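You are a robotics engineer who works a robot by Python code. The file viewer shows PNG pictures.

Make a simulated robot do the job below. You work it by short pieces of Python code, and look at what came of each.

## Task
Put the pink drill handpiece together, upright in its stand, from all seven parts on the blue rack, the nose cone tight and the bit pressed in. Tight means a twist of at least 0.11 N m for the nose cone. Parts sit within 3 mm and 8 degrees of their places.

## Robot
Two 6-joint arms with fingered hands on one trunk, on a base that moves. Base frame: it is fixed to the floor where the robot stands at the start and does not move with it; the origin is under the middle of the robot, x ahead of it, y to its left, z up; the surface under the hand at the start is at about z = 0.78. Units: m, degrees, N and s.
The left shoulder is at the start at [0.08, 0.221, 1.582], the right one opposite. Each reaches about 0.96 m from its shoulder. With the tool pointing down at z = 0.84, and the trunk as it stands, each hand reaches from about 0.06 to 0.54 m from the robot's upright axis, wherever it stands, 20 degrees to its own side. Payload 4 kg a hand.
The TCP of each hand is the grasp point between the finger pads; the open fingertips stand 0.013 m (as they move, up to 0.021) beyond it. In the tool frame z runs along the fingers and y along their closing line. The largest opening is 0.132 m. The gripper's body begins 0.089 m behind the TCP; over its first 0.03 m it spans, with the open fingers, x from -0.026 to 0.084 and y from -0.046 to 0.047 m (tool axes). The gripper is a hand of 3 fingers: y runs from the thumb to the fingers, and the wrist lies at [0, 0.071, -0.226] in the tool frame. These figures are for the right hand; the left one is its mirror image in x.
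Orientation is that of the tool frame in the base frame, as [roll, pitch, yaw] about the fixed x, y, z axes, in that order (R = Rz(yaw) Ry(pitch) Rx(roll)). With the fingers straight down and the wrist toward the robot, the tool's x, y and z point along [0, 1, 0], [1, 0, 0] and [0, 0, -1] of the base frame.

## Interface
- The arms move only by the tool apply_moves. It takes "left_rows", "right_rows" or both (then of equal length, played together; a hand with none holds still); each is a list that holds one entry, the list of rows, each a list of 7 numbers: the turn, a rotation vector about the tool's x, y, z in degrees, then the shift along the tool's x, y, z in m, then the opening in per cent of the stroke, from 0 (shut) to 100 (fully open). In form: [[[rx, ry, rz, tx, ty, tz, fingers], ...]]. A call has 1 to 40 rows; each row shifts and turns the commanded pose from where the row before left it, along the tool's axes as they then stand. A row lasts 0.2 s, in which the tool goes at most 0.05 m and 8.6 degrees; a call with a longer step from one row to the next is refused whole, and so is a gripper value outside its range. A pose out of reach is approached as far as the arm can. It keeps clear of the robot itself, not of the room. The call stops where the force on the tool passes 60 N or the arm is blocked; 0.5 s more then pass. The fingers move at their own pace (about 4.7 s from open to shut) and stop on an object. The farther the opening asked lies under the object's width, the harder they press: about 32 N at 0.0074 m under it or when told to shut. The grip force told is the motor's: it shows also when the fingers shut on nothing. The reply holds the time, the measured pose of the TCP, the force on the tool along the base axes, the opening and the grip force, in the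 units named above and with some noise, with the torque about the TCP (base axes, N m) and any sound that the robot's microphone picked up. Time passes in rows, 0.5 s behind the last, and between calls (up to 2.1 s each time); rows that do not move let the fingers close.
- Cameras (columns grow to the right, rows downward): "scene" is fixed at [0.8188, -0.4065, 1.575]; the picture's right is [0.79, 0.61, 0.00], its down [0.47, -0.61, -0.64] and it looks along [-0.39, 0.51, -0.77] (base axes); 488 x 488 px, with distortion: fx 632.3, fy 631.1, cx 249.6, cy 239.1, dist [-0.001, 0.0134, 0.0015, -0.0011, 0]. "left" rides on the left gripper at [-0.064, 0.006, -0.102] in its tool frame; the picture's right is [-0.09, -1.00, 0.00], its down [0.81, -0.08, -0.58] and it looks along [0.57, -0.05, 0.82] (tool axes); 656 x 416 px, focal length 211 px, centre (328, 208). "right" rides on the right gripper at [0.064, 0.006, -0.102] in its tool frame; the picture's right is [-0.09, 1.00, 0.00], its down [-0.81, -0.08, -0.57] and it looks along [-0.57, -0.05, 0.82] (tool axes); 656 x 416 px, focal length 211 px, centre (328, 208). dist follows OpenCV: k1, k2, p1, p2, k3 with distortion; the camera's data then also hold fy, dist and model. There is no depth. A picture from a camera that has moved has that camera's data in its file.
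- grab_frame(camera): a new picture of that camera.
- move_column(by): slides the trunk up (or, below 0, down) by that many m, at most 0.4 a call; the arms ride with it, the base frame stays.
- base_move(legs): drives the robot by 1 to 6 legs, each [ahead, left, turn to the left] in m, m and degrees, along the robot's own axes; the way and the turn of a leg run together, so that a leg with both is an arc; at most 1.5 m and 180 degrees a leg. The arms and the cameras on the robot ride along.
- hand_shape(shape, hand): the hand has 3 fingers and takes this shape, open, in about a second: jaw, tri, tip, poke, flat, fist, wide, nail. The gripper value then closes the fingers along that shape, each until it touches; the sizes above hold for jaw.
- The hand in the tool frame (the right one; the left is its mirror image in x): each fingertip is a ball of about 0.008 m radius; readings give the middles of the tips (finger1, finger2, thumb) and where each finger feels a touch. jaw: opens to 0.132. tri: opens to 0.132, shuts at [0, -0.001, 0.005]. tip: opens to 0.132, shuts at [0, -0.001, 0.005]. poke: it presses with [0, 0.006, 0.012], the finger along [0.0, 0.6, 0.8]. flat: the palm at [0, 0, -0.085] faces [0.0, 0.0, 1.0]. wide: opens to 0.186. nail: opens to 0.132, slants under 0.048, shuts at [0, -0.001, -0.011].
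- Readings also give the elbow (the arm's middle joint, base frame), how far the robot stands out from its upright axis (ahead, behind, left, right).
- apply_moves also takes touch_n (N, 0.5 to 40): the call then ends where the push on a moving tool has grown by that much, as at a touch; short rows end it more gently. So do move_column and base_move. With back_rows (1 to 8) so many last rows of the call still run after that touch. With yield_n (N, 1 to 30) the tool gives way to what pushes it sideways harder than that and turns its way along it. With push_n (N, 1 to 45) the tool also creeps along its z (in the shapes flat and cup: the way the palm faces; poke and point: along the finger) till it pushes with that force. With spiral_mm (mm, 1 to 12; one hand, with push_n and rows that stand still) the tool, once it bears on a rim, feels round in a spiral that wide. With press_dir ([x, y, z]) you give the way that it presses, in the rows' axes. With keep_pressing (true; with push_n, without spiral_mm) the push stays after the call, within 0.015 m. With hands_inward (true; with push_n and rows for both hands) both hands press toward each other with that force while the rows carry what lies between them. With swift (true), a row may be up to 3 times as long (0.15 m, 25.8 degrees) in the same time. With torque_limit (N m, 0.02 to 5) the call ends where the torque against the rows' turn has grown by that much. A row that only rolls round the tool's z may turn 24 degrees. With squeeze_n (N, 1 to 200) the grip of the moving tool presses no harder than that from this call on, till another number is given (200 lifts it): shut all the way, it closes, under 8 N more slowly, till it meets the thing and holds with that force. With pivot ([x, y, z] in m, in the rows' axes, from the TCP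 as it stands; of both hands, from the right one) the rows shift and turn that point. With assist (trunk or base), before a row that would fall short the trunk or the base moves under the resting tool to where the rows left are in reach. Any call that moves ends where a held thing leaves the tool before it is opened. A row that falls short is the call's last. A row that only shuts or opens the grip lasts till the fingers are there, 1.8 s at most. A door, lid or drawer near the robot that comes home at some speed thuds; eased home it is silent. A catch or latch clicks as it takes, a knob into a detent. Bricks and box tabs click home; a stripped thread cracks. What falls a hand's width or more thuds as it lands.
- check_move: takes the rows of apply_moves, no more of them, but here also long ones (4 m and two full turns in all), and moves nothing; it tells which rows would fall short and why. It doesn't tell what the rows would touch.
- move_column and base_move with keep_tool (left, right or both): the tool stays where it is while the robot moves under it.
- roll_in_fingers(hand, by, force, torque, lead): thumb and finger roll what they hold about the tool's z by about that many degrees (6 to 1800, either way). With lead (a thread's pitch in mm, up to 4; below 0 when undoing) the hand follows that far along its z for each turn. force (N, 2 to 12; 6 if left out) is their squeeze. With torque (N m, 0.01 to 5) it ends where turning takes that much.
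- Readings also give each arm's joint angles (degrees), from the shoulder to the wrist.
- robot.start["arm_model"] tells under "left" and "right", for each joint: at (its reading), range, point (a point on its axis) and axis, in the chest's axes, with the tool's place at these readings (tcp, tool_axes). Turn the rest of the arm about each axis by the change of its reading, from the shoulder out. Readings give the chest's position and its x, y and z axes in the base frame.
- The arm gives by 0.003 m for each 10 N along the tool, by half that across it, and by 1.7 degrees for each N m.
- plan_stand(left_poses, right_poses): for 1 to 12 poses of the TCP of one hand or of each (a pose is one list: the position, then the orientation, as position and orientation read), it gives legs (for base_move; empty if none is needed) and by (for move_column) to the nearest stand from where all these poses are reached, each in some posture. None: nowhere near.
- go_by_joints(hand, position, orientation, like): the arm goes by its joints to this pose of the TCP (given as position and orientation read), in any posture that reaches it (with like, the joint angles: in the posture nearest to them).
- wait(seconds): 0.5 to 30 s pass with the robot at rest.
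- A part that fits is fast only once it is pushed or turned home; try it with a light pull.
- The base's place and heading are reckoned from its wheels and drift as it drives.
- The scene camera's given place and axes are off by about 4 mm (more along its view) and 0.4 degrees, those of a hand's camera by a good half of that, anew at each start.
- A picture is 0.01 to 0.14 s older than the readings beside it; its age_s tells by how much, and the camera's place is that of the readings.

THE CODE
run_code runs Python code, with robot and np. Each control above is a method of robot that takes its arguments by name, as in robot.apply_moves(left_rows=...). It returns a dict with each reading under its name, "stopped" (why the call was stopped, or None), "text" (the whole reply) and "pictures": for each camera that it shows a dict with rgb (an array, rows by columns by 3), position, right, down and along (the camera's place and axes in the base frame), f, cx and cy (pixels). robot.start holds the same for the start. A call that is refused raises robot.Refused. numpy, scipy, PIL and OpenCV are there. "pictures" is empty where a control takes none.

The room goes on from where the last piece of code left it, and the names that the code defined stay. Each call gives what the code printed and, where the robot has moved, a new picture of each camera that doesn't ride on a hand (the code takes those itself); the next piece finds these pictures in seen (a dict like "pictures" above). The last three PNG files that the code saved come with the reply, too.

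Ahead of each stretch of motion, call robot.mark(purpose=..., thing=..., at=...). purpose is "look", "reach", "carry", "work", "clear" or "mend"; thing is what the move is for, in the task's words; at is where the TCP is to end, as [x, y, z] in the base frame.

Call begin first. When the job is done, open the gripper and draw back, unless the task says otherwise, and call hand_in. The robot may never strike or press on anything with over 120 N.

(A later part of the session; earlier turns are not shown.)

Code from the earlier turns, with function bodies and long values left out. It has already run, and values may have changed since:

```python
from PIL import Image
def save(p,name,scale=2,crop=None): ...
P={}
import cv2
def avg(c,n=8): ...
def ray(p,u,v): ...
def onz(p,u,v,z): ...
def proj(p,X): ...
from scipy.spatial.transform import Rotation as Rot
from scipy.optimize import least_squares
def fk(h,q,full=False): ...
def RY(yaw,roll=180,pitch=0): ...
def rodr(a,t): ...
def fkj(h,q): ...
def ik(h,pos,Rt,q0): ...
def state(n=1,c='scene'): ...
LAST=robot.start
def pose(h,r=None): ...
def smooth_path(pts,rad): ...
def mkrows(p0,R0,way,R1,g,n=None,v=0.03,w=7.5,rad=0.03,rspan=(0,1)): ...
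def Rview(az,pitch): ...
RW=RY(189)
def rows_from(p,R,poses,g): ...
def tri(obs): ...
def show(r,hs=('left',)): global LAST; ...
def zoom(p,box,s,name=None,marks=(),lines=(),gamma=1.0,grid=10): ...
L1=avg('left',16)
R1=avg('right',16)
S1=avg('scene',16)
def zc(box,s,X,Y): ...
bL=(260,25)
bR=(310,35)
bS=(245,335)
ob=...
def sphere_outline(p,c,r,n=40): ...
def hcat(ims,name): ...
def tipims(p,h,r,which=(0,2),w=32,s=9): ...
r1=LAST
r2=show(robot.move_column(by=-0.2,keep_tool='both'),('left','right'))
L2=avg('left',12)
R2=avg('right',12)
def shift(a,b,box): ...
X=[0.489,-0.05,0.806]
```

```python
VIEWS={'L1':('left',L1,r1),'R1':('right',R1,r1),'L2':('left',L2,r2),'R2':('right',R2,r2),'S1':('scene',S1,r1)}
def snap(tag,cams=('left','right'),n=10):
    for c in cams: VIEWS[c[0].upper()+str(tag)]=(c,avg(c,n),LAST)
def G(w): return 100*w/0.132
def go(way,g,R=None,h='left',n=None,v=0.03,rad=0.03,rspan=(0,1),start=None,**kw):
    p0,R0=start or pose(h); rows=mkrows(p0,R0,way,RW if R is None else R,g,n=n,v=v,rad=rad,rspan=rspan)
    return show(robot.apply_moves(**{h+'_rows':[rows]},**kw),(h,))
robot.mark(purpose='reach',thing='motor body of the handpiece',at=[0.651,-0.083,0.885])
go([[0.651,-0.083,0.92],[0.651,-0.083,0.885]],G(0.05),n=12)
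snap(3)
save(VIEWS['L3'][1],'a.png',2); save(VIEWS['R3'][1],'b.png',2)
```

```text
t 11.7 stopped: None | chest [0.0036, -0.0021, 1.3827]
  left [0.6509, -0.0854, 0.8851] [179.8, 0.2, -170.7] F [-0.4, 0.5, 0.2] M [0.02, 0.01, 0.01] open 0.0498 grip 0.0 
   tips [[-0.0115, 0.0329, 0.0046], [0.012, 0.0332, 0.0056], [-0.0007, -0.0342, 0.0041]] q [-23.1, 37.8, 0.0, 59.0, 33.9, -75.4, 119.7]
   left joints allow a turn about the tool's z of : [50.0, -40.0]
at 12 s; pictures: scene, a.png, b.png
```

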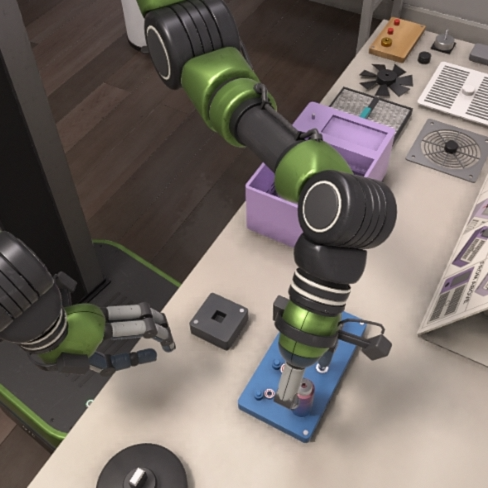

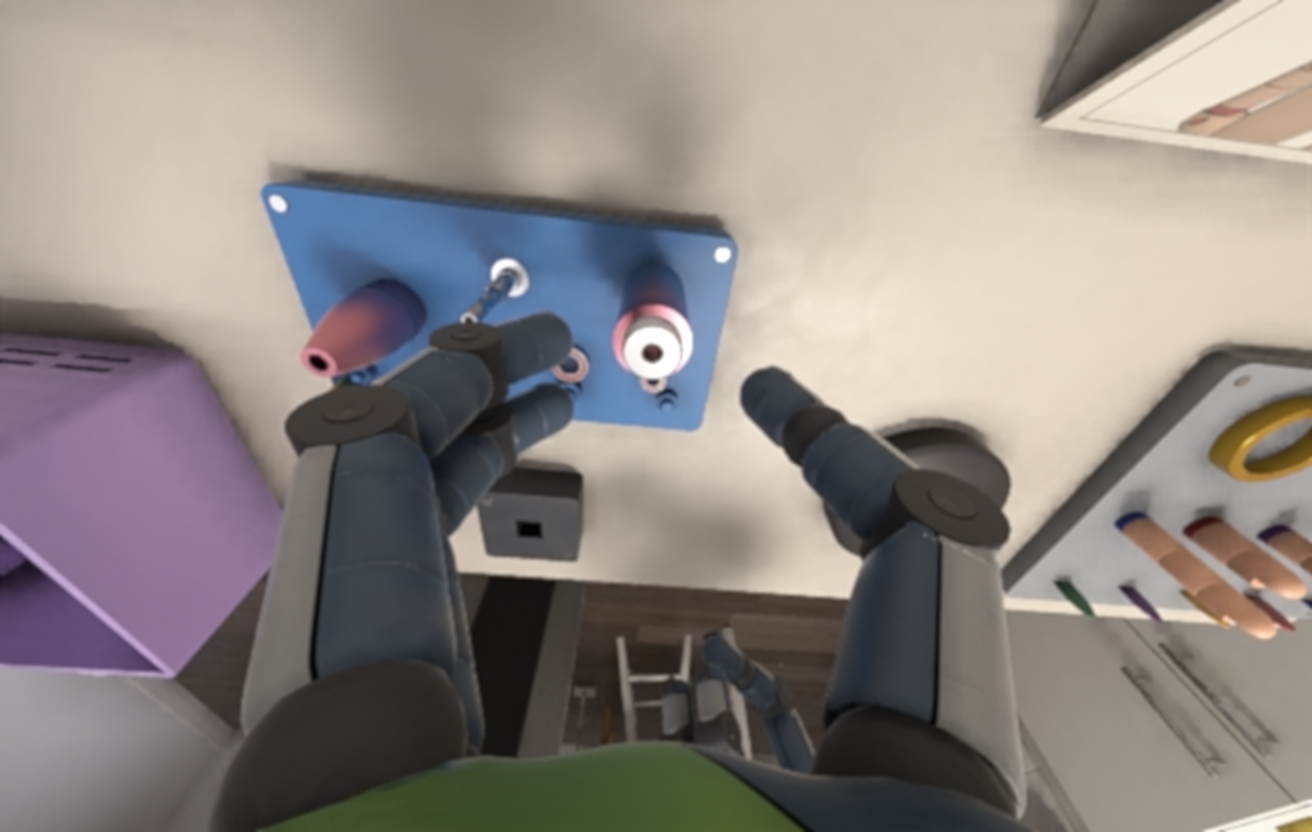

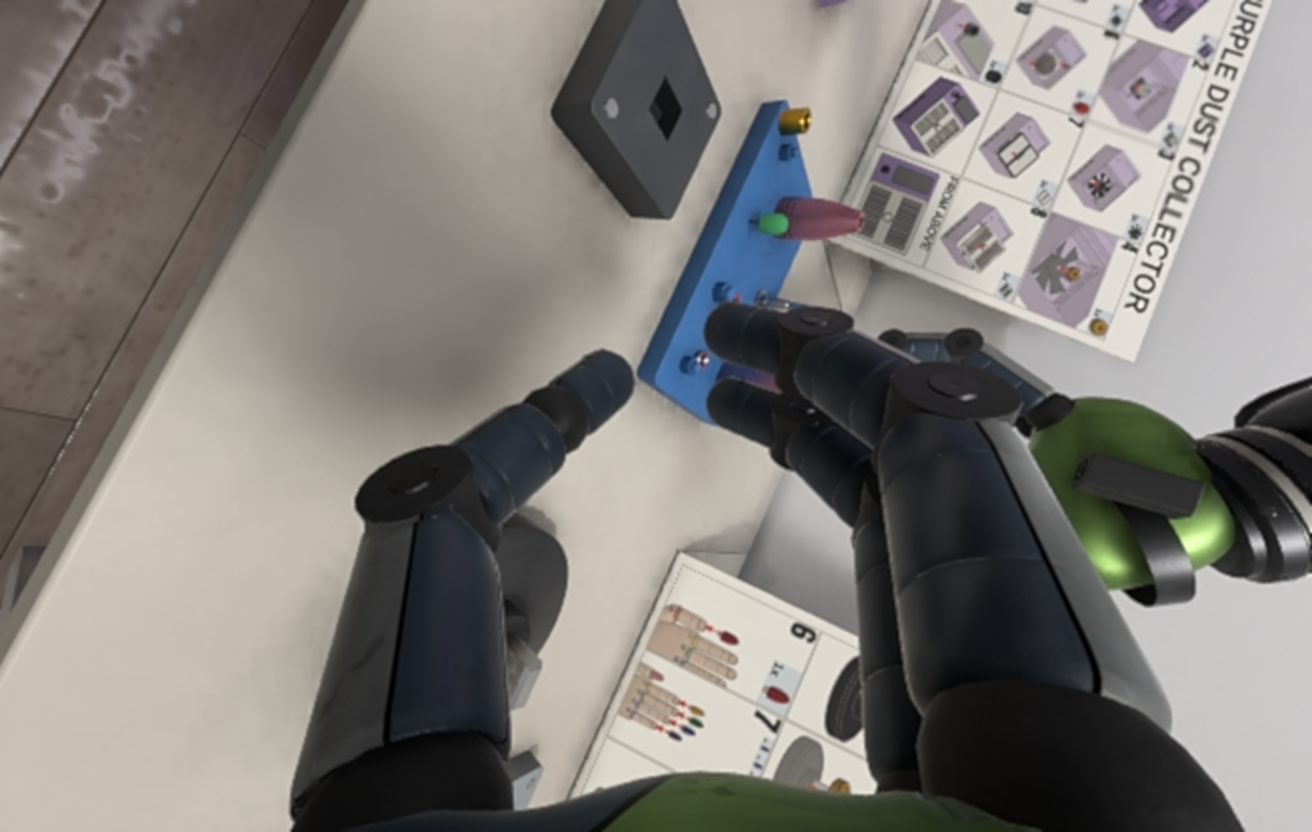

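```python
from scipy.ndimage import map_coordinates, gaussian_filter1d
def orth(M): U,_,V=np.linalg.svd(M); return U@V
M0={'left':(np.array([-0.0638,0.0056,-0.102]),orth(np.array([[-.0933,-.9956,0],[.8148,-.0768,-.5747],[.5722,-.0529,.8184]]).T)),
    'right':(np.array([0.0638,0.0056,-0.102]),orth(np.array([[-.0933,.9956,0],[-.8148,-.0768,-.5747],[-.5722,-.0529,.8184]]).T))}
DM={'left':np.zeros(6),'right':np.array([-.003,-.004,.002,0,0,0]),'scene':np.zeros(6)}; DV={}
def ex(v): 
    t=np.linalg.norm(v); return np.eye(3) if t<1e-12 else rodr(np.array(v)/t,t)
def tpose(tag,dv=None):
    h,p,r=VIEWS[tag]; dv=DV.get(tag,np.zeros(6)) if dv is None else dv
    t,R=pose(h,r); return t+dv[:3],ex(dv[3:])@R
def cam(tag,dm=None,dv=None):
    h,p,r=VIEWS[tag]; dm=DM[h] if dm is None else dm; q=dict(p); q['cx']=p['cx']-.5; q['cy']=p['cy']-.5
    if h=='scene':
        Rc=ex(dm[3:])@orth(np.c_[p['right'],p['down'],p['along']]); c=p['position']+dm[:3]
    else:
        t,R=tpose(tag,dv); c=t+R@(M0[h][0]+dm[:3]); Rc=R@ex(dm[3:])@M0[h][1]
    q.update(position=c,right=Rc[:,0],down=Rc[:,1],along=Rc[:,2]); return q
def proj(p,X):
    X=np.array(X,float)-p['position']; z=X@p['along']; x=X@p['right']/z; y=X@p['down']/z
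    if 'dist' in p:
        k1,k2,p1,p2,k3=p['dist']; r2=x*x+y*y; k=1+k1*r2+k2*r2*r2
        x,y=x*k+2*p1*x*y+p2*(r2+2*x*x),y*k+p1*(r2+2*y*y)+2*p2*x*y
    return np.stack([p['f']*x+p['cx'],p.get('fy',p['f'])*y+p['cy']],-1)
def edges(p,uv,nrm,w,pol=0,ch=None):
    s=np.arange(-w-1,w+1.01,.125); pts=uv[:,None,:]+nrm[:,None,:]*s[None,:,None]
    if '_sp' not in p:
        from scipy.ndimage import spline_filter
        p['_sp']=[spline_filter(p['rgb'][...,k].astype(float),3) for k in range(3)]
    pr=np.stack([map_coordinates(p['_sp'][k],[pts[...,1],pts[...,0]],order=3,prefilter=False,mode='nearest') for k in range(3)],-1)
    g=gaussian_filter1d(pr,3,axis=1,order=1)*8
    m=np.linalg.norm(g,axis=-1) if pol==0 else pol*(g@np.array(ch if ch is not None else [.577]*3))
    m2=m[:,8:-8]; k=m2.argmax(1); st=m2[np.arange(len(k)),k]; ok=(k>0)&(k<m2.shape[1]-1)&(st>3)
    return uv+nrm*s[8+k][:,None],ok,st
def circ(c,r,th,ax=None):
    if ax is None: a,b=np.array([1.,0,0]),np.array([0,1.,0])
    else:
        ax=np.array(ax)/np.linalg.norm(ax); a=np.cross([0,1.,0],ax); a/=np.linalg.norm(a); b=np.cross(ax,a)
    return np.array(c)+r*(np.outer(np.cos(th),a)+np.outer(np.sin(th),b))
TH=np.linspace(0,2*np.pi,48,endpoint=False)
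def fitcircle(p,c,r,pol=0,th=TH,ws=(2.5,1.5,1.2),ch=None,fixr=False):
    x=np.array([c[0],c[1],r]); z=c[2]
    for w in ws:
        F=lambda x:proj(p,circ([x[0],x[1],z],r if fixr else x[2],th))
        uv=F(x); tg=proj(p,circ([x[0],x[1],z],x[2],th+.01))-proj(p,circ([x[0],x[1],z],x[2],th-.01)); n=np.c_[tg[:,1],-tg[:,0]]; n/=np.linalg.norm(n,axis=1)[:,None]
        n*=np.sign(np.sum(n*(uv-proj(p,[x[0],x[1],z])),1))[:,None]
        e,ok,st=edges(p,uv,n,w,pol,ch)
        if ok.sum()<5: return np.array([x[0],x[1],z]),x[2],9,0
        s=least_squares(lambda x:np.sum((F(x)-e)*n,1)[ok],x,loss='soft_l1',f_scale=.2,x_scale=1e-3); x=s.x
    return np.array([x[0],x[1],z]),x[2],np.median(np.abs(s.fun)),ok.mean()
# name: centre guess, radius, polarity going outward
FE={'dotA':([0.6455,0.0725,0.797],.003,-1),'dotB':([0.674,-0.112,0.797],.003,-1),'sdA':([0.505,-0.024,0.806],.003,-1),'sdB':([0.466,-0.077,0.806],.003,-1),
'bodytop':([0.651,-0.085,0.859],.0035,1),'sptop':([0.642,-0.021,0.849],.0027,-1),'flange':([0.642,-0.021,0.80],.008,-1),'b1':([0.607,-0.053,0.802],.0095,-1),'b2':([0.607,-0.094,0.801],.007,-1),
'collet':([0.558,0.06,0.814],.003,1),'cone':([0.609,0.034,0.855],.003,1)}
guess={'L1':dict(dotA=(271.8,40),dotB=(443.2,61.6),sdA=(323.7,183.7),sdB=(350.8,212.4),**{k:ob[k][0][1:] for k in ['bodytop','sptop','flange','b1','b2','collet','cone']}),
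'S1':dict(dotA=(361.4,322.3),dotB=(305.3,431.8),sdA=(241.2,310),sdB=(195.3,321.2),collet=(304.8,294.2),cone=(328,309),**{k:ob[k][1][1:] for k in ['bodytop','sptop','flange','b1','b2']}),
'R1':dict(sdA=(355.8,55.5),sdB=(306,54.5),collet=(403,60.4),cone=(430.6,110)),
'L3':dict(dotA=(138.5,101.3),dotB=(360.7,127.2),bodytop=(325.5,175.7),flange=(254.3,138),cone=(158.7,180),sptop=(234.3,159.2),sdB=(283.7,277.3))}
guess['L2']=guess['L1']; guess['R2']=guess['R3']={k:(v[0]-1,v[1]-.2) for k,v in guess['R1'].items()}
OBS={}; ims=[]
for tag,gs in guess.items():
    p=cam(tag); row=[]
    for k,uv in gs.items():
        c0,r0,pol=FE[k]; c,r_,res,fr=fitcircle(p,onz(p,*uv,c0[2]),r0,pol,ws=(1.5,1.2,1))
        OBS[tag,k]=(proj(p,c),.2); print(tag,k,c,round(r_*2000,1),round(res,2),round(fr,2),(proj(p,c)-uv).round(1))
zoom(cam('L3'),(230,115,360,215),10,'a.png'); zoom(cam('L3'),(232,225,300,290),12,'b.png',gamma=.7); zoom(cam('L3'),(140,125,230,205),10,'c.png')
```

```text
L1 dotA [0.6462 0.0746 0.797 ] 5.9 0.02 1.0 [-0.1  0.1]
L1 dotB [ 0.6735 -0.1092  0.797 ] 6.0 0.13 1.0 [0.1 0.1]
L1 sdA [ 0.4993 -0.0166  0.806 ] 6.5 0.02 1.0 [-0.1  0. ]
L1 sdB [ 0.4593 -0.0712  0.806 ] 6.1 0.02 1.0 [0.1 0.1]
L1 bodytop [ 0.6496 -0.0843  0.859 ] 6.5 0.11 1.0 [-0.  0.]
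L1 sptop [ 0.6401 -0.02    0.849 ] 6.5 0.12 0.77 [0.  0.2]
L1 flange [ 0.6399 -0.0203  0.8   ] 16.2 0.11 0.88 [-0.1  0.1]
L1 b1 [ 0.605  -0.0523  0.802 ] 20.0 0.11 1.0 [-0.1  0.3]
L1 b2 [ 0.6061 -0.0953  0.801 ] 14.0 0.11 1.0 [0.  0.1]
L1 collet [0.56   0.0568 0.814 ] 6.9 0.03 1.0 [-0.1  0.2]
L1 cone [0.6119 0.0314 0.855 ] 5.7 0.02 1.0 [0.1 0.2]
S1 dotA [0.652  0.0782 0.797 ] 5.9 0.03 1.0 [0.1 0. ]
S1 dotB [ 0.6795 -0.1064  0.797 ] 6.0 0.01 1.0 [-0.1  0.1]
S1 sdA [ 0.5054 -0.0147  0.806 ] 6.0 0.02 1.0 [ 0.2 -0.1]
S1 sdB [ 0.4651 -0.0694  0.806 ] 6.1 0.01 1.0 [0.1 0. ]
S1 collet [0.5655 0.0586 0.814 ] 7.7 0.03 1.0 [0.1 0.1]
S1 cone [0.6177 0.0327 0.855 ] 5.8 0.1 1.0 [0.1 0.1]
S1 bodytop [ 0.6552 -0.0823  0.859 ] 6.7 0.14 1.0 [-0.1  0.2]
S1 sptop [ 0.6459 -0.0177  0.849 ] 6.8 0.02 1.0 [0.  0.1]
S1 flange [ 0.6462 -0.018   0.8   ] 16.4 0.11 0.9 [-0.   0.1]
S1 b1 [ 0.6111 -0.0496  0.802 ] 19.6 0.11 1.0 [ 0. -0.]
S1 b2 [ 0.6121 -0.0928  0.801 ] 13.6 0.11 0.94 [ 0. -0.]
R1 sdA [ 0.497  -0.0163  0.806 ] 6.4 0.12 1.0 [0.3 0. ]
R1 sdB [ 0.4568 -0.0707  0.806 ] 6.0 0.14 1.0 [ 0.2 -0.2]
R1 collet [0.5547 0.0546 0.814 ] 8.3 0.13 1.0 [ 0.3 -0.2]
R1 cone [0.6029 0.026  0.855 ] 5.6 0.12 1.0 [-0.3  1. ]
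L3 dotA [0.647  0.0732 0.797 ] 6.2 0.12 1.0 [0.  0.1]
L3 dotB [ 0.6741 -0.1093  0.797 ] 6.7 0.12 1.0 [ 0.1 -0.2]
L3 bodytop [ 0.6505 -0.0845  0.859 ] 6.7 0.03 1.0 [0.2 0.5]
L3 flange [ 0.6415 -0.0211  0.8   ] 16.4 0.12 0.96 [0.1 0.6]
L3 cone [0.615  0.0281 0.855 ] 5.7 0.1 1.0 [0.  0.9]
L3 sptop [ 0.6418 -0.0212  0.849 ] 5.6 0.2 0.85 [-0.2  0.5]
L3 sdB [ 0.4636 -0.0732  0.806 ] 4.9 0.11 0.92 [ 0.3 -0.3]
L2 dotA [0.6462 0.075  0.797 ] 5.7 0.12 1.0 [0.6 0.4]
L2 dotB [ 0.6733 -0.1082  0.797 ] 6.1 0.02 1.0 [0.4 0.5]
L2 sdA [ 0.4999 -0.0162  0.806 ] 6.4 0.03 1.0 [ 0.5 -0. ]
L2 sdB [ 0.4598 -0.0701  0.806 ] 6.1 0.02 1.0 [0.3 0.1]
L2 bodytop [ 0.6494 -0.0832  0.859 ] 6.4 0.01 1.0 [0.2 0.4]
L2 sptop [ 0.64   -0.0193  0.849 ] 6.2 0.11 0.81 [0.6 0.6]
L2 flange [ 0.6399 -0.0196  0.8   ] 16.1 0.12 0.81 [0.4 0.5]
L2 b1 [ 0.6052 -0.0515  0.802 ] 19.8 0.1 1.0 [0.3 0.4]
L2 b2 [ 0.6062 -0.0942  0.801 ] 13.9 0.11 1.0 [0.2 0.3]
L2 collet [0.5603 0.0573 0.814 ] 7.0 0.02 1.0 [0.5 0.3]
L2 cone [0.612  0.0319 0.855 ] 5.6 0.01 1.0 [0.7 0.4]
R2 sdA [ 0.4966 -0.0167  0.806 ] 6.6 0.14 1.0 [0.2 0.2]
R2 sdB [ 0.4564 -0.0709  0.806 ] 6.0 0.13 1.0 [-0.1 -0.2]
R2 collet [0.5539 0.0537 0.814 ] 7.3 0.11 0.94 [ 0.3 -0.2]
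R2 cone [0.6017 0.0251 0.855 ] 6.6 0.09 1.0 [-0.1  0.8]
R3 sdA [ 0.4982 -0.0149  0.806 ] 6.1 0.1 0.94 [ 1.  -0.3]
R3 sdB [ 0.4577 -0.0698  0.806 ] 6.1 0.12 0.98 [ 0.7 -0.6]
R3 collet [0.5559 0.0557 0.814 ] 7.4 0.15 0.9 [ 0.8 -0.2]
R3 cone [0.605  0.0275 0.855 ] 5.8 0.12 1.0 [0.3 1. ]
at 12 s; pictures: a.png, b.png, c.png
```

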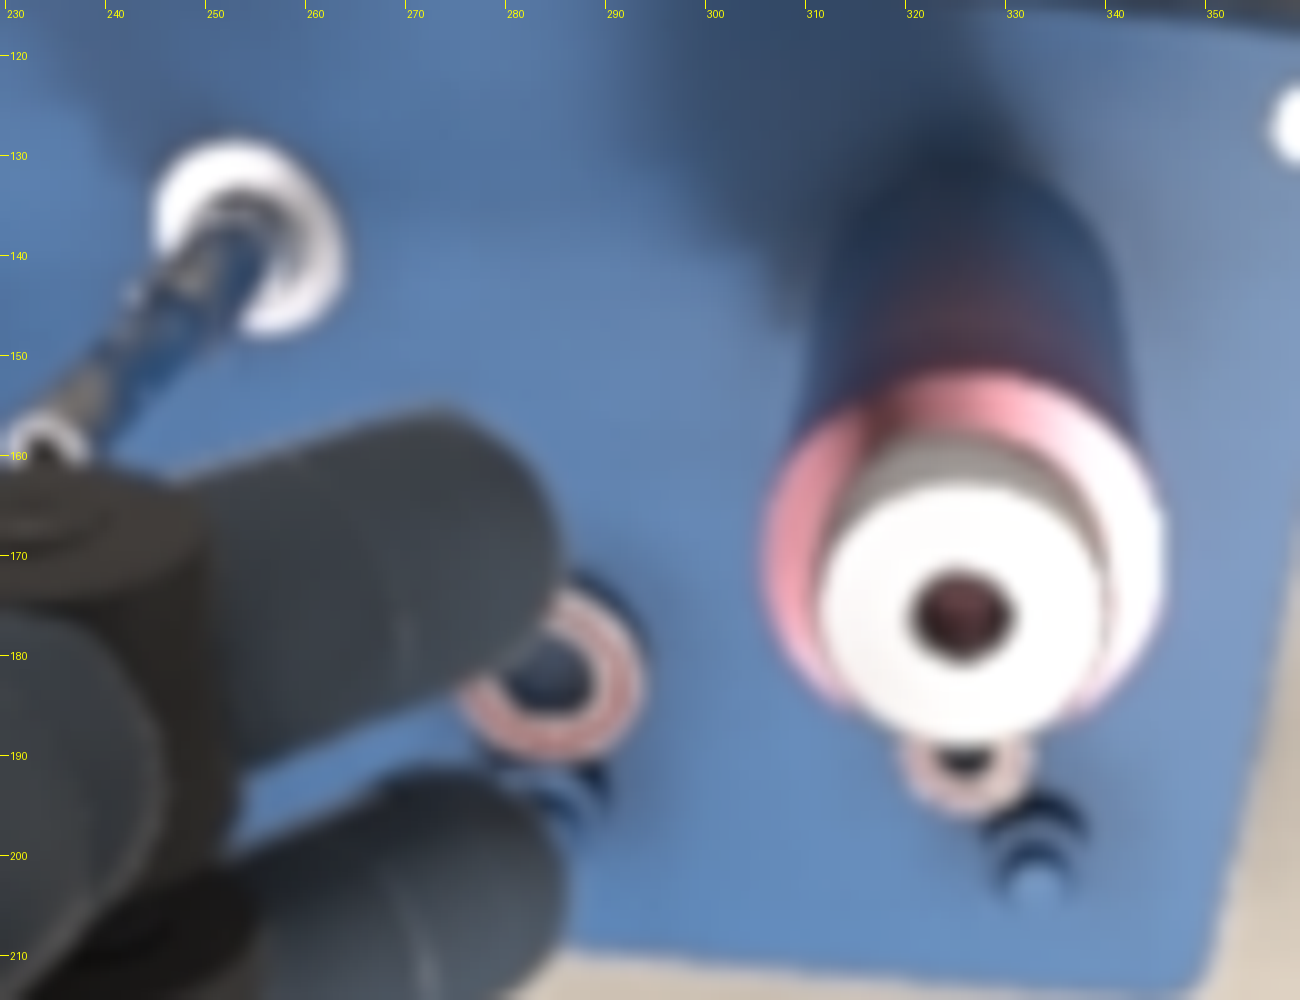

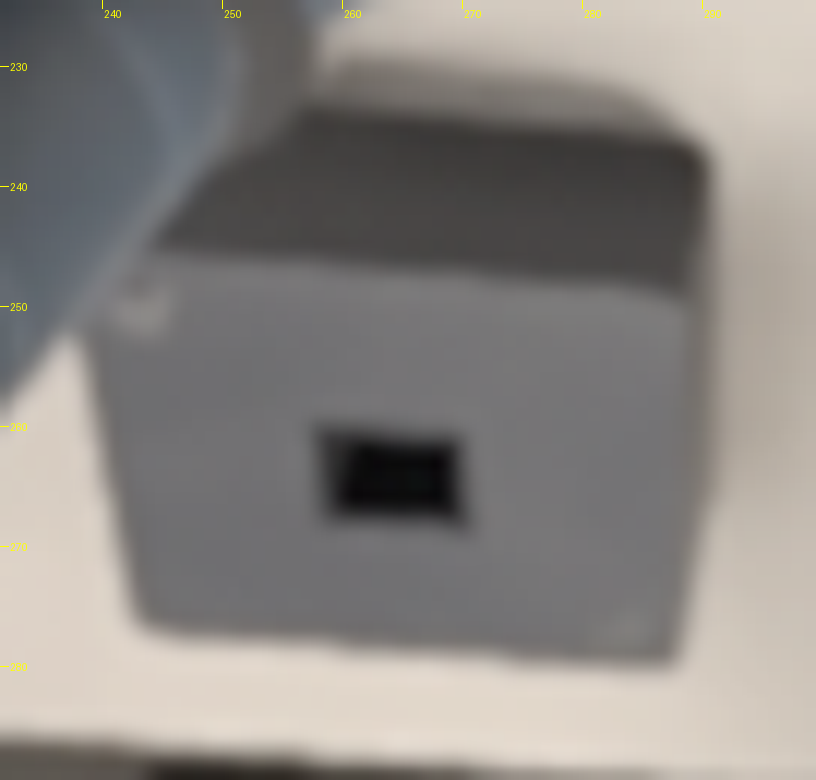

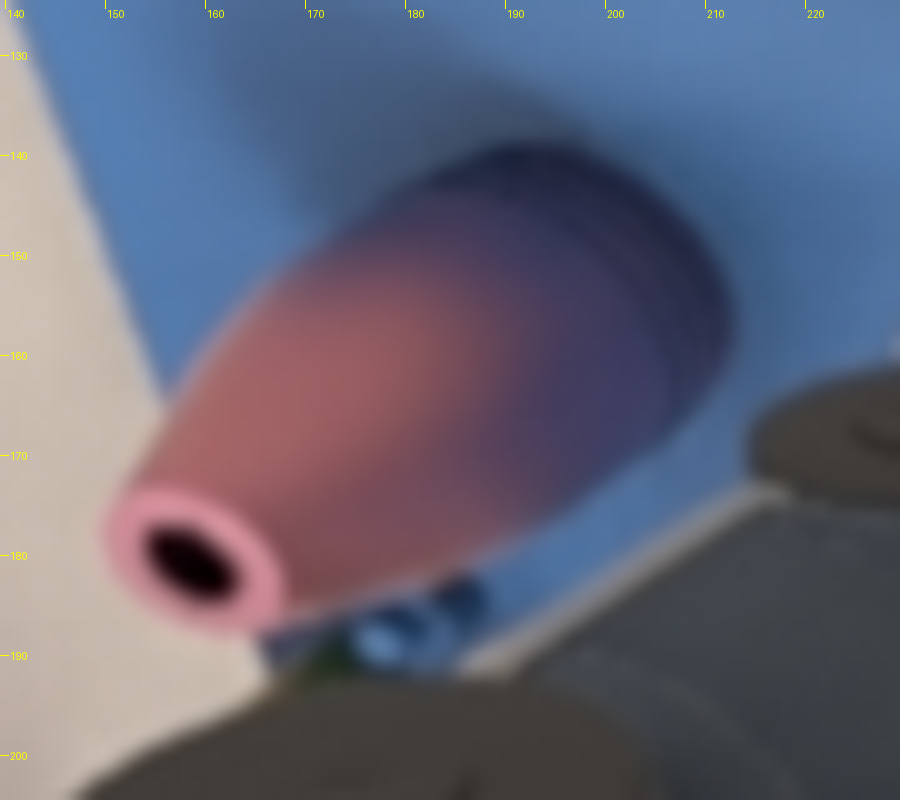

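```python
def sqpts(c,a,yaw,m=7,frac=.7):
    R=ex([0,0,np.radians(yaw)]); pts=[];tg=[]
    for k in range(4):
        Rk=R@ex([0,0,k*np.pi/2])
        for t in np.linspace(-frac,frac,m): pts.append(np.array(c)+Rk@[a/2,t*a/2,0]); tg.append(Rk@[0,1e-4,0])
    return np.array(pts),np.array(tg)
def fitsquare(p,c,a,yaw,pol=0,ws=(2,1.2,1),m=7,frac=.7,mask=None):
    x=np.array([c[0],c[1],a,yaw]); z=c[2]
    for w in ws:
        X,T=sqpts([x[0],x[1],z],x[2],x[3],m,frac); uv=proj(p,X); tg=proj(p,X+T)-uv; n=np.c_[tg[:,1],-tg[:,0]]; n/=np.linalg.norm(n,axis=1)[:,None]
        n*=np.sign(np.sum(n*(uv-uv.mean(0)),1))[:,None]
        e,ok,st=edges(p,uv,n,w,pol)
        if mask is not None: ok&=mask
        s=least_squares(lambda x:np.sum((proj(p,sqpts([x[0],x[1],z],x[2],x[3],m,frac)[0])-e)*n,1)[ok],x,loss='soft_l1',f_scale=.2,x_scale=[1e-3,1e-3,1e-3,1]); x=s.x
    return np.array([x[0],x[1],z]),x[2],x[3],np.median(abs(s.fun))
for tag,uv in dict(L1=(337.5,198.5),L2=(337.8,198.5),L3=(264,264.4),S1=(218.3,316),R1=(333,55),R2=(332,55),R3=(332.5,54.7)).items():
    p=cam(tag); c,a,yw,res=fitsquare(p,onz(p,*uv,0.803),.0145,9,1); OBS[tag,'hole']=(proj(p,c),.25); print(tag,c,round(a,4),round(yw,1),round(res,2))
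    if tag[0]!='R': print('    outer',*fitsquare(p,c,.06,9,0,m=15,frac=.8))
OBS['L3','sdB']=(OBS['L3','sdB'][0],.5)
for t in('R1','R2','R3'):
    for k in('collet','cone'): OBS[t,k]=(OBS[t,k][0],.5)
VIEWS['R0']=('right',P['right'],robot.start)
TIPE=[]
def tipedges(tag,k,a0,a1,w=3):
    h,_,r=VIEWS[tag]; p=cam(tag); t,R=tpose(tag); f=np.array(r[h+'_fingertips'][k])
    ol=np.array(sphere_outline(p,t+R@f,.0083,72))+.5; c=ol.mean(0); n=ol-c; n/=np.linalg.norm(n,axis=1)[:,None]
    ang=np.degrees(np.arctan2(-n[:,1],n[:,0])); m=((ang-a0)%360)<=(a1-a0)
    e,ok,st=edges(p,ol[m],n[m],w); TIPE.append((tag,f,e[ok])); return e[ok]
ims=[]
for tag,k,a0,a1 in [('L1',0,-20,90),('L1',1,-20,70),('L1',2,80,190),('L3',0,-20,60),('L3',1,-50,70),('L3',2,100,210),('R0',0,100,200),('R0',2,-5,90),('R1',0,130,220),('R1',1,140,230),('R1',2,-40,70)]:
    e=tipedges(tag,k,a0,a1); c=e.mean(0); ims.append(zoom(cam(tag),(c[0]-18,c[1]-18,c[0]+18,c[1]+18),4,lines=[e],grid=1000))
hcat(ims,'a.png')
MAP={k:np.array(v[0]) for k,v in FE.items()}; MAP['hole']=np.array([.48,-.044,.803]); RT=[.0083]
def BA(verbose=True):
    tags=sorted({t for t,_ in OBS if t[0]!='S'}); names=sorted({k for _,k in OBS}); alltags=sorted({t for t,_ in OBS})
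    x0=np.r_[DM['left'],DM['right'],DM['scene'],np.concatenate([DV.get(t,np.zeros(6)) for t in tags]),np.concatenate([MAP[k] for k in names]),RT]
    def un(x):
        dm=dict(left=x[:6],right=x[6:12],scene=x[12:18]); dv={t:x[18+6*i:24+6*i] for i,t in enumerate(tags)}; o=18+6*len(tags)
        return dm,dv,{k:x[o+3*i:o+3*i+3] for i,k in enumerate(names)}
    def f(x):
        dm,dv,mp=un(x); cs={t:cam(t,dm[VIEWS[t][0]],dv.get(t)) for t in alltags}; res=[]
        for (t,k),(uv,s) in OBS.items(): res.append((proj(cs[t],mp[k])-uv)/s)
        for h in dm: res.append(dm[h]/np.array([.003]*3+[.004]*3)/(1.8 if h=='scene' else 1))
        for t in dv: res.append(dv[t]/np.array([.0005]*3+[.0017]*3))
        for t,ft,e in TIPE:
            h=VIEWS[t][0]; c=M0[h][0]+dm[h][:3]; Rc=ex(dm[h][3:])@M0[h][1]
            d=np.c_[(e-[327.5,207.5])/210.8,np.ones(len(e))]@Rc.T; d/=np.linalg.norm(d,axis=1)[:,None]
            res.append((np.linalg.norm(np.cross(d,ft-c),axis=1)-x[-1])/.0004/np.sqrt(len(e)/2))
        res.append([(mp['dotA'][2]-mp['dotB'][2])/1e-4,(mp['sdA'][2]-mp['sdB'][2])/1e-4]); res.append(((mp['sdA']+mp['sdB'])/2-mp['hole']-[0,0,.0005])/[1e-4,1e-4,4e-4])
        return np.concatenate(res)
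    s=least_squares(f,x0,x_scale=1e-3,loss='soft_l1',f_scale=2); dm,dv,mp=un(s.x); DM.update(dm); DV.update(dv); MAP.update(mp); RT[0]=s.x[-1]
    sd=np.sqrt(np.diag(np.linalg.inv(s.jac.T@s.jac))); sdm,_,smp=un(sd)
    if verbose:
        print('rms',np.sqrt(np.mean(s.fun**2)),'rtip',RT)
        for h in dm: print(h,dm[h],sdm[h])
        for t in dv: print(t,dv[t])
        for k in mp: print(k,mp[k],smp[k])
        print([(k,s.fun[2*i:2*i+2].round(1)) for i,k in enumerate(OBS) if abs(s.fun[2*i:2*i+2]).max()>2])
BA()
```

```text
L1 [ 0.4786 -0.0443  0.803 ] 0.0159 7.8 0.13
    outer [ 0.4784 -0.044   0.803 ] 0.0643375025979576 8.532271960079285 0.1316490164739919
L2 [ 0.4792 -0.0434  0.803 ] 0.016 7.5 0.18
    outer [ 0.479  -0.0431  0.803 ] 0.06401304415041295 8.51535702754287 0.12124546535026069
L3 [ 0.479  -0.0443  0.803 ] 0.0151 9.3 0.13
    outer [ 0.4796 -0.0446  0.803 ] 0.0634003666444413 8.75749686273542 0.11741181327984695
S1 [ 0.4844 -0.0413  0.803 ] 0.0167 8.5 0.02
    outer [ 0.4844 -0.0414  0.803 ] 0.06359657801158214 8.661009738007753 0.12381401475255878
R1 [ 0.4782 -0.0412  0.803 ] 0.0165 9.1 0.03
R2 [ 0.4777 -0.0415  0.803 ] 0.0164 8.9 0.03
R3 [ 0.4792 -0.0403  0.803 ] 0.0164 8.5 0.01
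rms 0.37170369541819953 rtip [np.float64(0.008252768507600223)]
left [-0.0009 -0.     -0.001  -0.001   0.0002  0.0023] [0.0004 0.0004 0.0005 0.0021 0.0026 0.0021]
right [-0.0039 -0.004   0.0026  0.0009 -0.0025  0.0004] [0.0005 0.0004 0.0005 0.0024 0.0028 0.0026]
scene [-0.0009 -0.0004  0.0006 -0.0039  0.0066 -0.003 ] [0.0025 0.0025 0.0024 0.003  0.003  0.0023]
L1 [ 0.      0.0003 -0.0005  0.0003 -0.0002  0.0001]
L2 [ 0.0001 -0.0001  0.0004 -0.0005 -0.0002  0.0003]
L3 [-0.0003  0.0001  0.0002  0.0011  0.0006 -0.0005]
R1 [ 0.0001 -0.      0.0001  0.     -0.     -0.0004]
R2 [ 0.0004 -0.0001  0.0003  0.0005 -0.0004 -0.    ]
R3 [-0.0003 -0.0003 -0.0005 -0.0008  0.0002  0.0002]
b1 [ 0.6057 -0.0518  0.8013] [0.0005 0.0004 0.0008]
b2 [ 0.6066 -0.0949  0.8002] [0.0005 0.0004 0.0007]
bodytop [ 0.6502 -0.0842  0.8581] [0.0005 0.0004 0.0006]
collet [0.5597 0.0583 0.8108] [0.0005 0.0005 0.0007]
cone [0.6122 0.0325 0.8513] [0.0005 0.0004 0.0006]
dotA [0.6472 0.0756 0.7962] [0.0006 0.0006 0.0007]
dotB [ 0.6741 -0.109   0.7962] [0.0005 0.0005 0.0007]
flange [ 0.6408 -0.0197  0.798 ] [0.0005 0.0004 0.0007]
hole [ 0.4791 -0.0432  0.8037] [0.0005 0.0005 0.0006]
sdA [ 0.4994 -0.0159  0.8047] [0.0005 0.0005 0.0006]
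sdB [ 0.4588 -0.0705  0.8047] [0.0005 0.0004 0.0006]
sptop [ 0.6409 -0.0196  0.8473] [0.0005 0.0004 0.0006]
[(('L3', 'sdB'), array([-2.6,  1.1]))]
at 12 s; pictures: a.png
```

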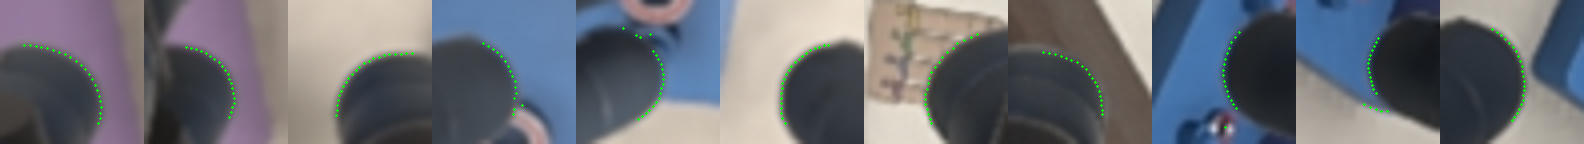

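```python
RW=RY(188.6)
robot.mark(purpose='reach',thing='motor body of the handpiece',at=[0.6504,-0.0852,0.843])
rows=mkrows(*tpose('L3'),[0.6504,-0.0852,0.843],RW,G(0.039),n=5)+[[0,0,0,0,0,0,0]]*2
show(robot.apply_moves(left_rows=[rows],squeeze_n=15))
snap(4,('left',))
zoom(cam('L4'),(230,110,420,260),6,'a.png',marks=[proj(cam('L4'),MAP[k]) for k in MAP])
```

```text
t 14.6 stopped: None | chest [0.0037, -0.0021, 1.3826]
  left [0.6508, -0.083, 0.8416] [180.0, 0.2, -171.2] F [0.6, 0.1, 0.6] M [-0.03, 0.02, 0.01] open 0.0205 grip 10.9 
   tips [[-0.0125, 0.0171, 0.0052], [0.0118, 0.0174, 0.0053], [-0.0005, -0.0193, 0.0041]] q [-22.9, 38.5, 0.0, 50.7, 35.7, -69.3, 114.6]
   left_mean force : [0.38, -0.04, 0.18]
   left_touch : [[-0.0074, 0.0113, 0.0056], [0.0077, 0.0127, 0.005], [0.0011, -0.0116, 0.0038]]
   right_mean force : [0.08, 0.06, 0.38]
   left joints allow a turn about the tool's z of : [30.0, -40.0]
at 15 s; pictures: scene, a.png
```

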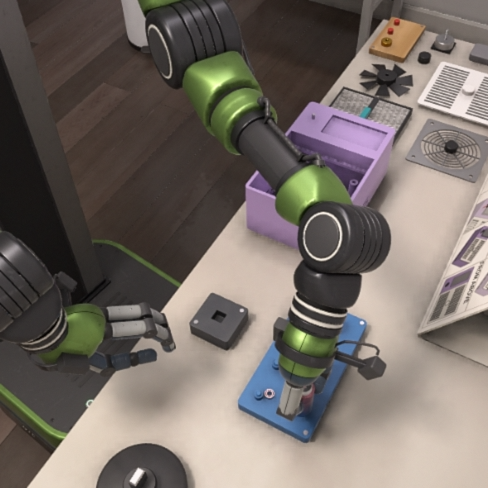

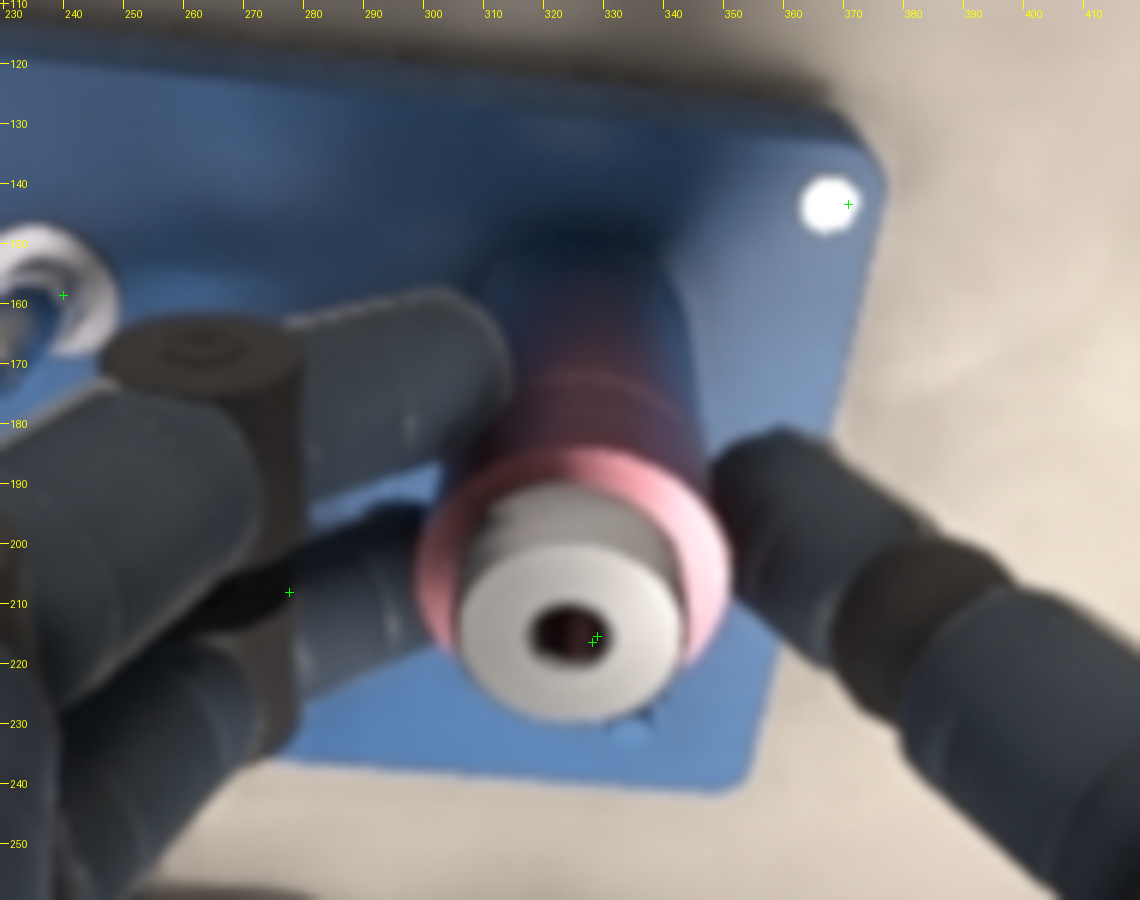

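```python
RAD={k:v[1:] for k,v in FE.items()}; RAD.update(b1=(.0099,-1),flange=(.0081,-1),bodytop=(.0033,1),sptop=(.003,-1),cone=(.0028,1),collet=(.0034,1))
def prior(tag):
    h,p,r=VIEWS[tag]; t,R=pose(h,r); R2_=orth(np.c_[p['right'],p['down'],p['along']])@M0[h][1].T
    w=Rot.from_matrix(R2_@R.T).as_rotvec()/2; t2=p['position']-R2_@M0[h][0]
    return np.r_[(t2-t)/2,w]
def locate(tag,feats,t0=None,keep=True,v=True):
    h=VIEWS[tag][0]; pr=prior(tag); DV[tag]=pr.copy()
    if t0 is not None: DV[tag][:3]=np.array(t0)-pose(h,VIEWS[tag][2])[0]
    for it in range(2):
        p=cam(tag); o={}
        for k in feats:
            ws=(3,2,1.2) if it==0 else (1.3,1)
            if k=='hole': c,a,yw,res=fitsquare(p,MAP[k],.016,8.6,1,ws=ws); fr=1
            else: c,a,res,fr=fitcircle(p,MAP[k],RAD[k][0],RAD[k][1],ws=ws)
            if res<.4 and fr>.5: o[k]=proj(p,c)
        def f(x):
            q=cam(tag,None,x); return np.concatenate([(proj(q,MAP[k])-o[k])/.25 for k in o]+[(x-pr)/np.array([.0007]*3+[.0015]*3)])
        s=least_squares(f,DV[tag],x_scale=1e-3,loss='soft_l1',f_scale=2); DV[tag]=s.x
    if keep:
        for k in o: OBS[tag,k]=(o[k],.25)
    t,R=tpose(tag)
    if v: print(tag,'pose',t,Rot.from_matrix(R).as_euler('xyz',degrees=True).round(2),'vs readings',(s.x-pr)[:3],{k:(s.fun[2*i:2*i+2]*.25).round(2).tolist() for i,k in enumerate(o)})
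    return t,R
t4,R4=locate('L4',['dotA','dotB','cone'],t0=[0.6504,-0.0852,0.843])
c=fitcircle(cam('L4'),MAP['bodytop'],.0033,1); print(c); inh=R4.T@(c[0]-t4); print('body top in hand',inh)
tgt=MAP['hole']-RW@inh; tgt[2]=t4[2]+0.0085+0.021
robot.mark(purpose='carry',thing='motor body into the stand',at=[*map(float,tgt[:2]),float(t4[2]+0.0085)])
go([t4+[0,0,.05],[tgt[0],tgt[1],t4[2]+.05],tgt],0,start=(t4,R4),n=18,rad=0.025)
print(tgt); snap(5)
save(VIEWS['L5'][1],'a.png',2); save(VIEWS['R5'][1],'b.png',2); zoom(cam('R5'),(300,10,450,110),8,'c.png',gamma=.6)
```

```text
L4 pose [ 0.6516 -0.0849  0.8424] [-179.96    0.23 -171.18] vs readings [ 0.0006  0.     -0.0005] {'dotA': [-0.13, -0.03], 'dotB': [-0.04, -0.08], 'cone': [0.15, 0.03]}
(array([ 0.6497, -0.084 ,  0.8581]), np.float64(0.003463792981377282), np.float64(0.08275927001960263), np.float64(0.9375))
body top in hand [ 0.0017  0.0011 -0.0157]
t 18.8 stopped: None | chest [0.0028, -0.0018, 1.3826]
  left [0.4797, -0.0408, 0.8723] [-179.6, -0.2, -171.9] F [0.5, 0.2, -1.2] M [0.0, 0.0, 0.0] open 0.0203 grip 15.2 
   tips [[-0.012, 0.015, 0.0038], [0.0121, 0.0187, 0.005], [-0.0002, -0.018, 0.0026]] q [-26.1, 9.4, 0.0, 100.3, 32.5, -85.0, 128.7]
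   left_touch : [[-0.0073, 0.0107, 0.0037], [0.0087, 0.0137, 0.0046], [0.0005, -0.012, 0.0027]]
   left joints allow a turn about the tool's z of : [50.0, -40.0]
[ 0.4809 -0.044   0.8719]
at 19 s; pictures: scene, a.png, b.png, c.png
```

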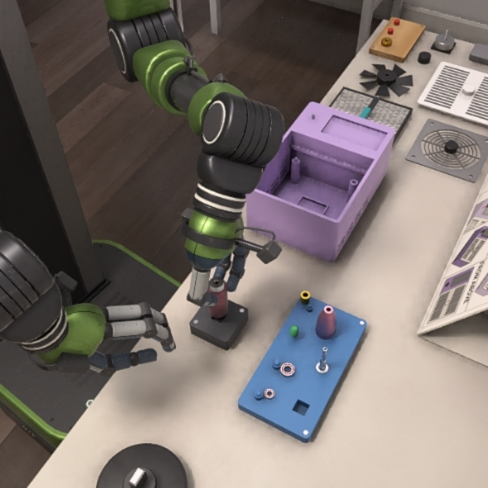

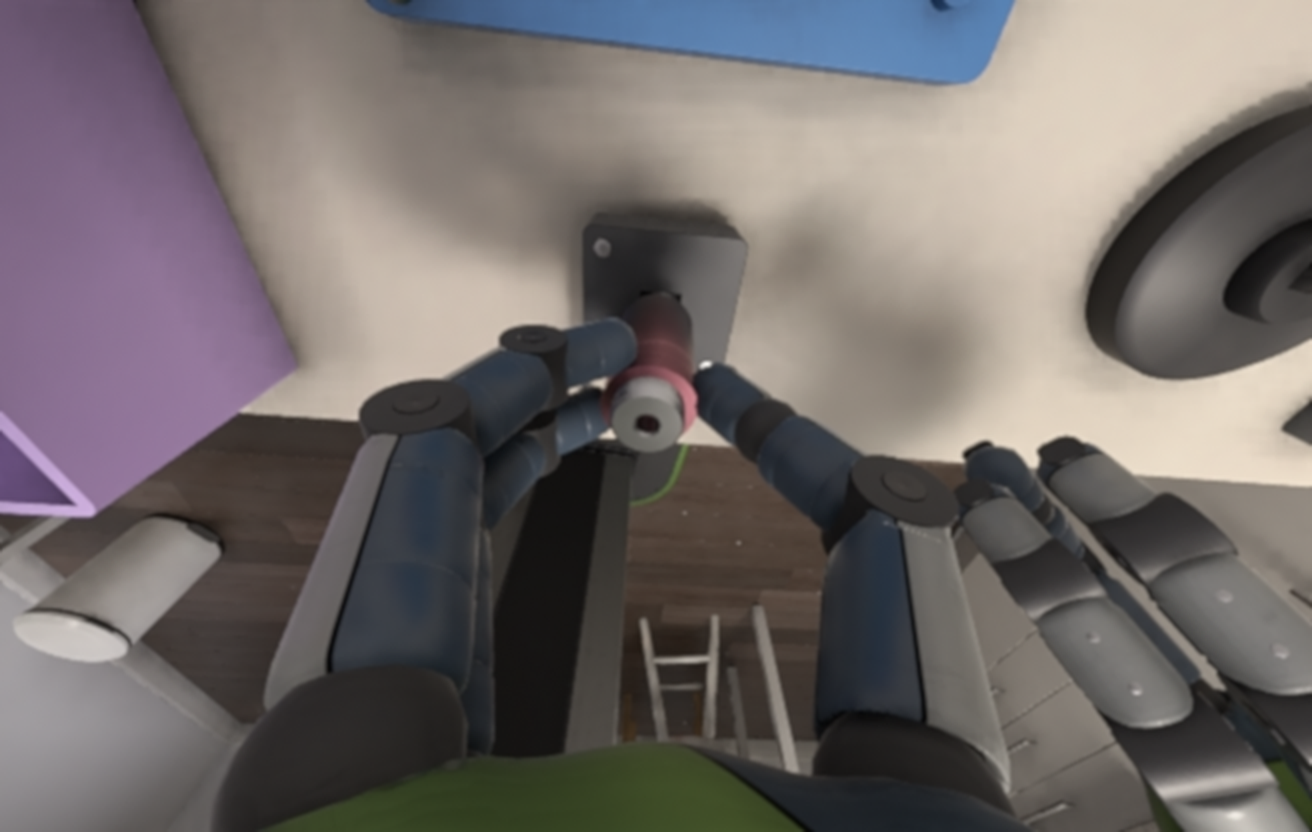

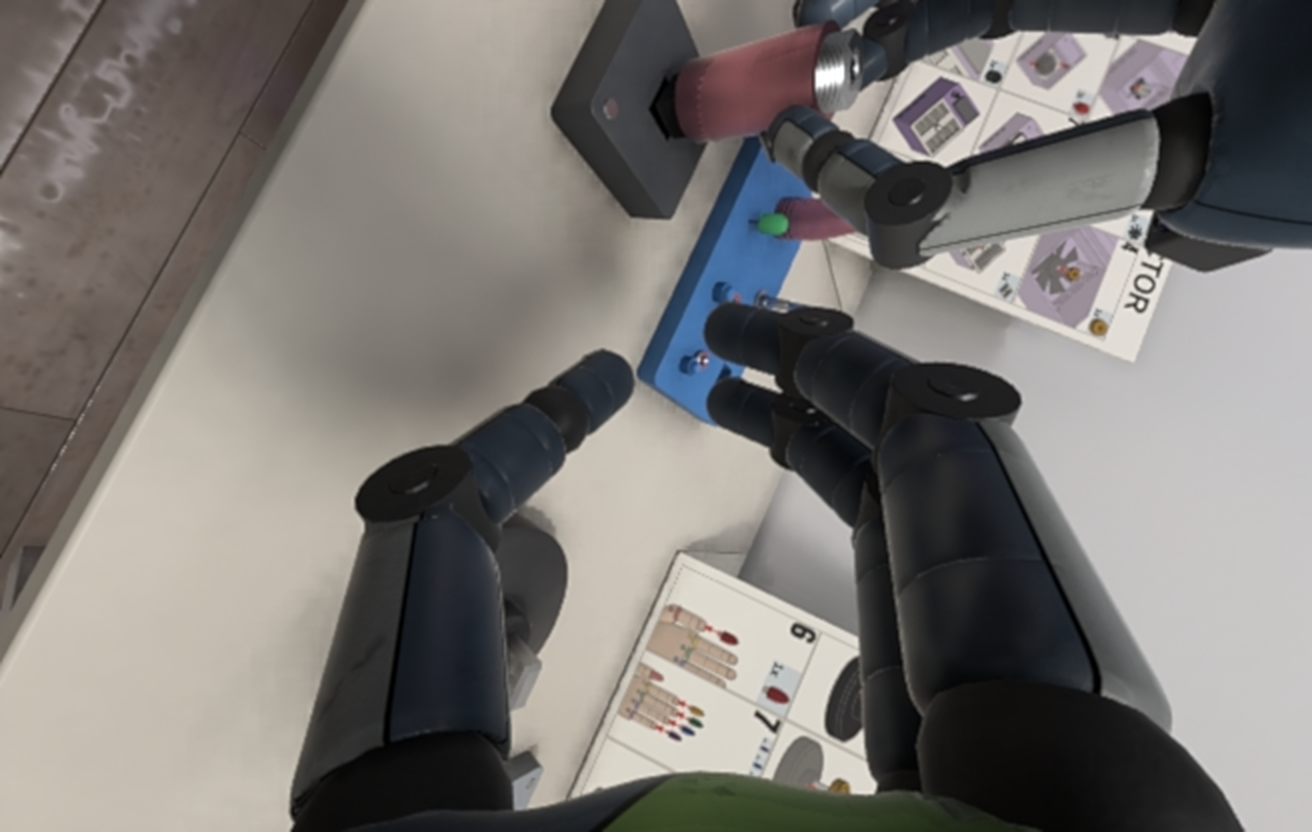

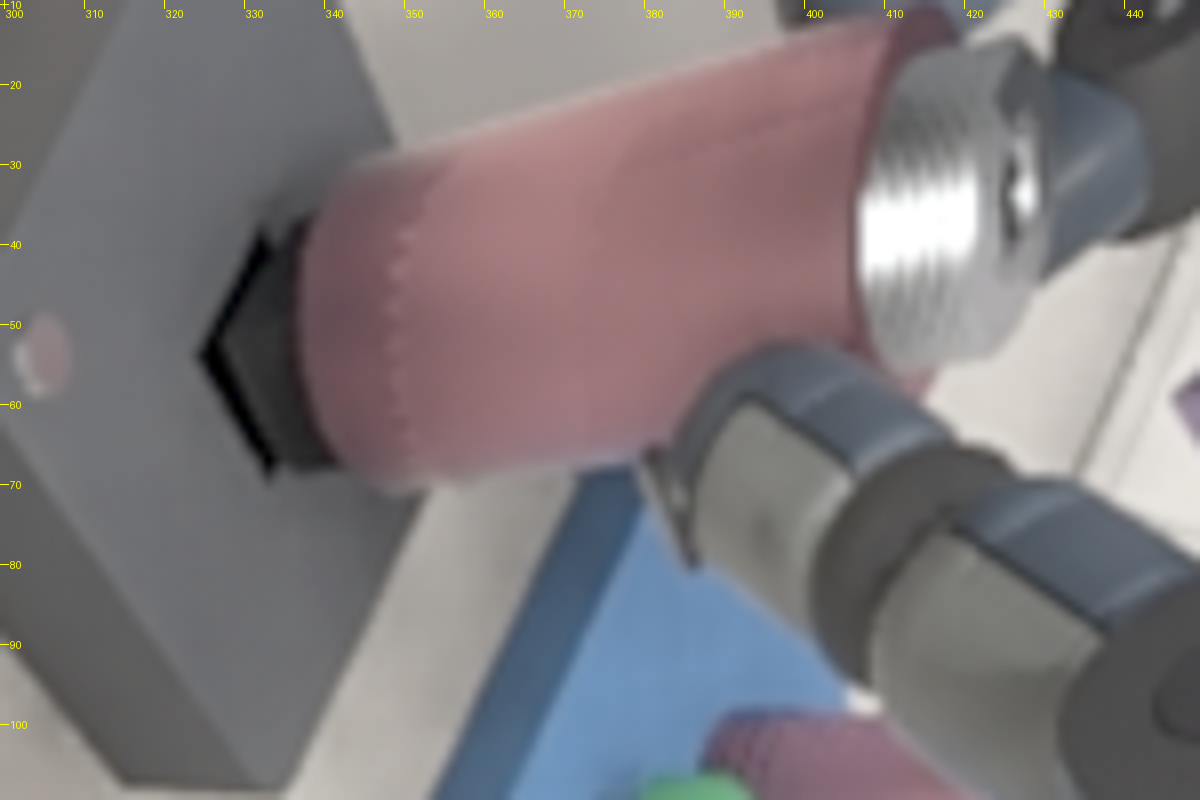

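```python
def followR(tag,ref='R3'):
    # the right hand rests: take its pose from the reference view plus the picture's shift
    t,R=tpose(ref); t0,R0=pose('right',VIEWS[tag][2]); DV[tag]=np.r_[t-t0,Rot.from_matrix(R@R0.T).as_rotvec()]
    sh=[shift(VIEWS[ref][1],VIEWS[tag][1],b) for b in [(268,40,290,75),(305,98,340,118),(312,176,345,200)]]
    print(tag,'shift',np.round(sh,2).tolist()); s=np.median(sh,0); p=cam(tag)
    DV[tag][:3]-=(p['right']*s[0]+p['down']*s[1])*0.19/210.8
    return cam(tag)
pR=followR('R5')
t5,R5=locate('L5',['sdA'],keep=False)
pL=cam('L5')
m=np.zeros(60,bool); m[:15]=1; m[15:22]=1; m[48:]=1
print('stand outer',fitsquare(pL,MAP['hole'],.064,8.6,0,m=15,frac=.8,mask=m))
cL=fitcircle(pL,onz(pL,323,211.5,t5[2]+.0157),.0033,1); print(cL)
print(tri([(pL,*proj(pL,cL[0])),(pR,426.6,34.5)]))
zoom(pL,(285,100,385,235),8,'a.png',gamma=.55,lines=[proj(pL,sqpts(MAP['hole'],.016,8.6,9,1)[0]),proj(pL,sqpts(MAP['hole'],.064,8.6,15,.9)[0])])
zoom(pR,(315,25,360,80),18,'b.png',gamma=.5,lines=[proj(pR,sqpts(MAP['hole'],.0162,8.6,9,1)[0])],grid=5)
```

```text
R5 shift [[-0.17, 0.13], [-0.16, 0.04], [-0.03, -0.16]]
L5 pose [ 0.4805 -0.041   0.8723] [-179.62   -0.24 -171.86] vs readings [ 0.0007  0.0005 -0.0001] {'sdA': [-0.03, -0.07]}
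stand outer (array([ 0.4786, -0.0434,  0.8037]), np.float64(0.06459091180340858), np.float64(7.379483371591955), np.float64(0.13936594749228084))
(array([ 0.4812, -0.0388,  0.888 ]), np.float64(0.002977366394709084), np.float64(0.30021287265022956), np.float64(1.0))
(array([ 0.4764, -0.0397,  0.8816]), array([0.0002, 0.0002]))
at 19 s; pictures: a.png, b.png
```

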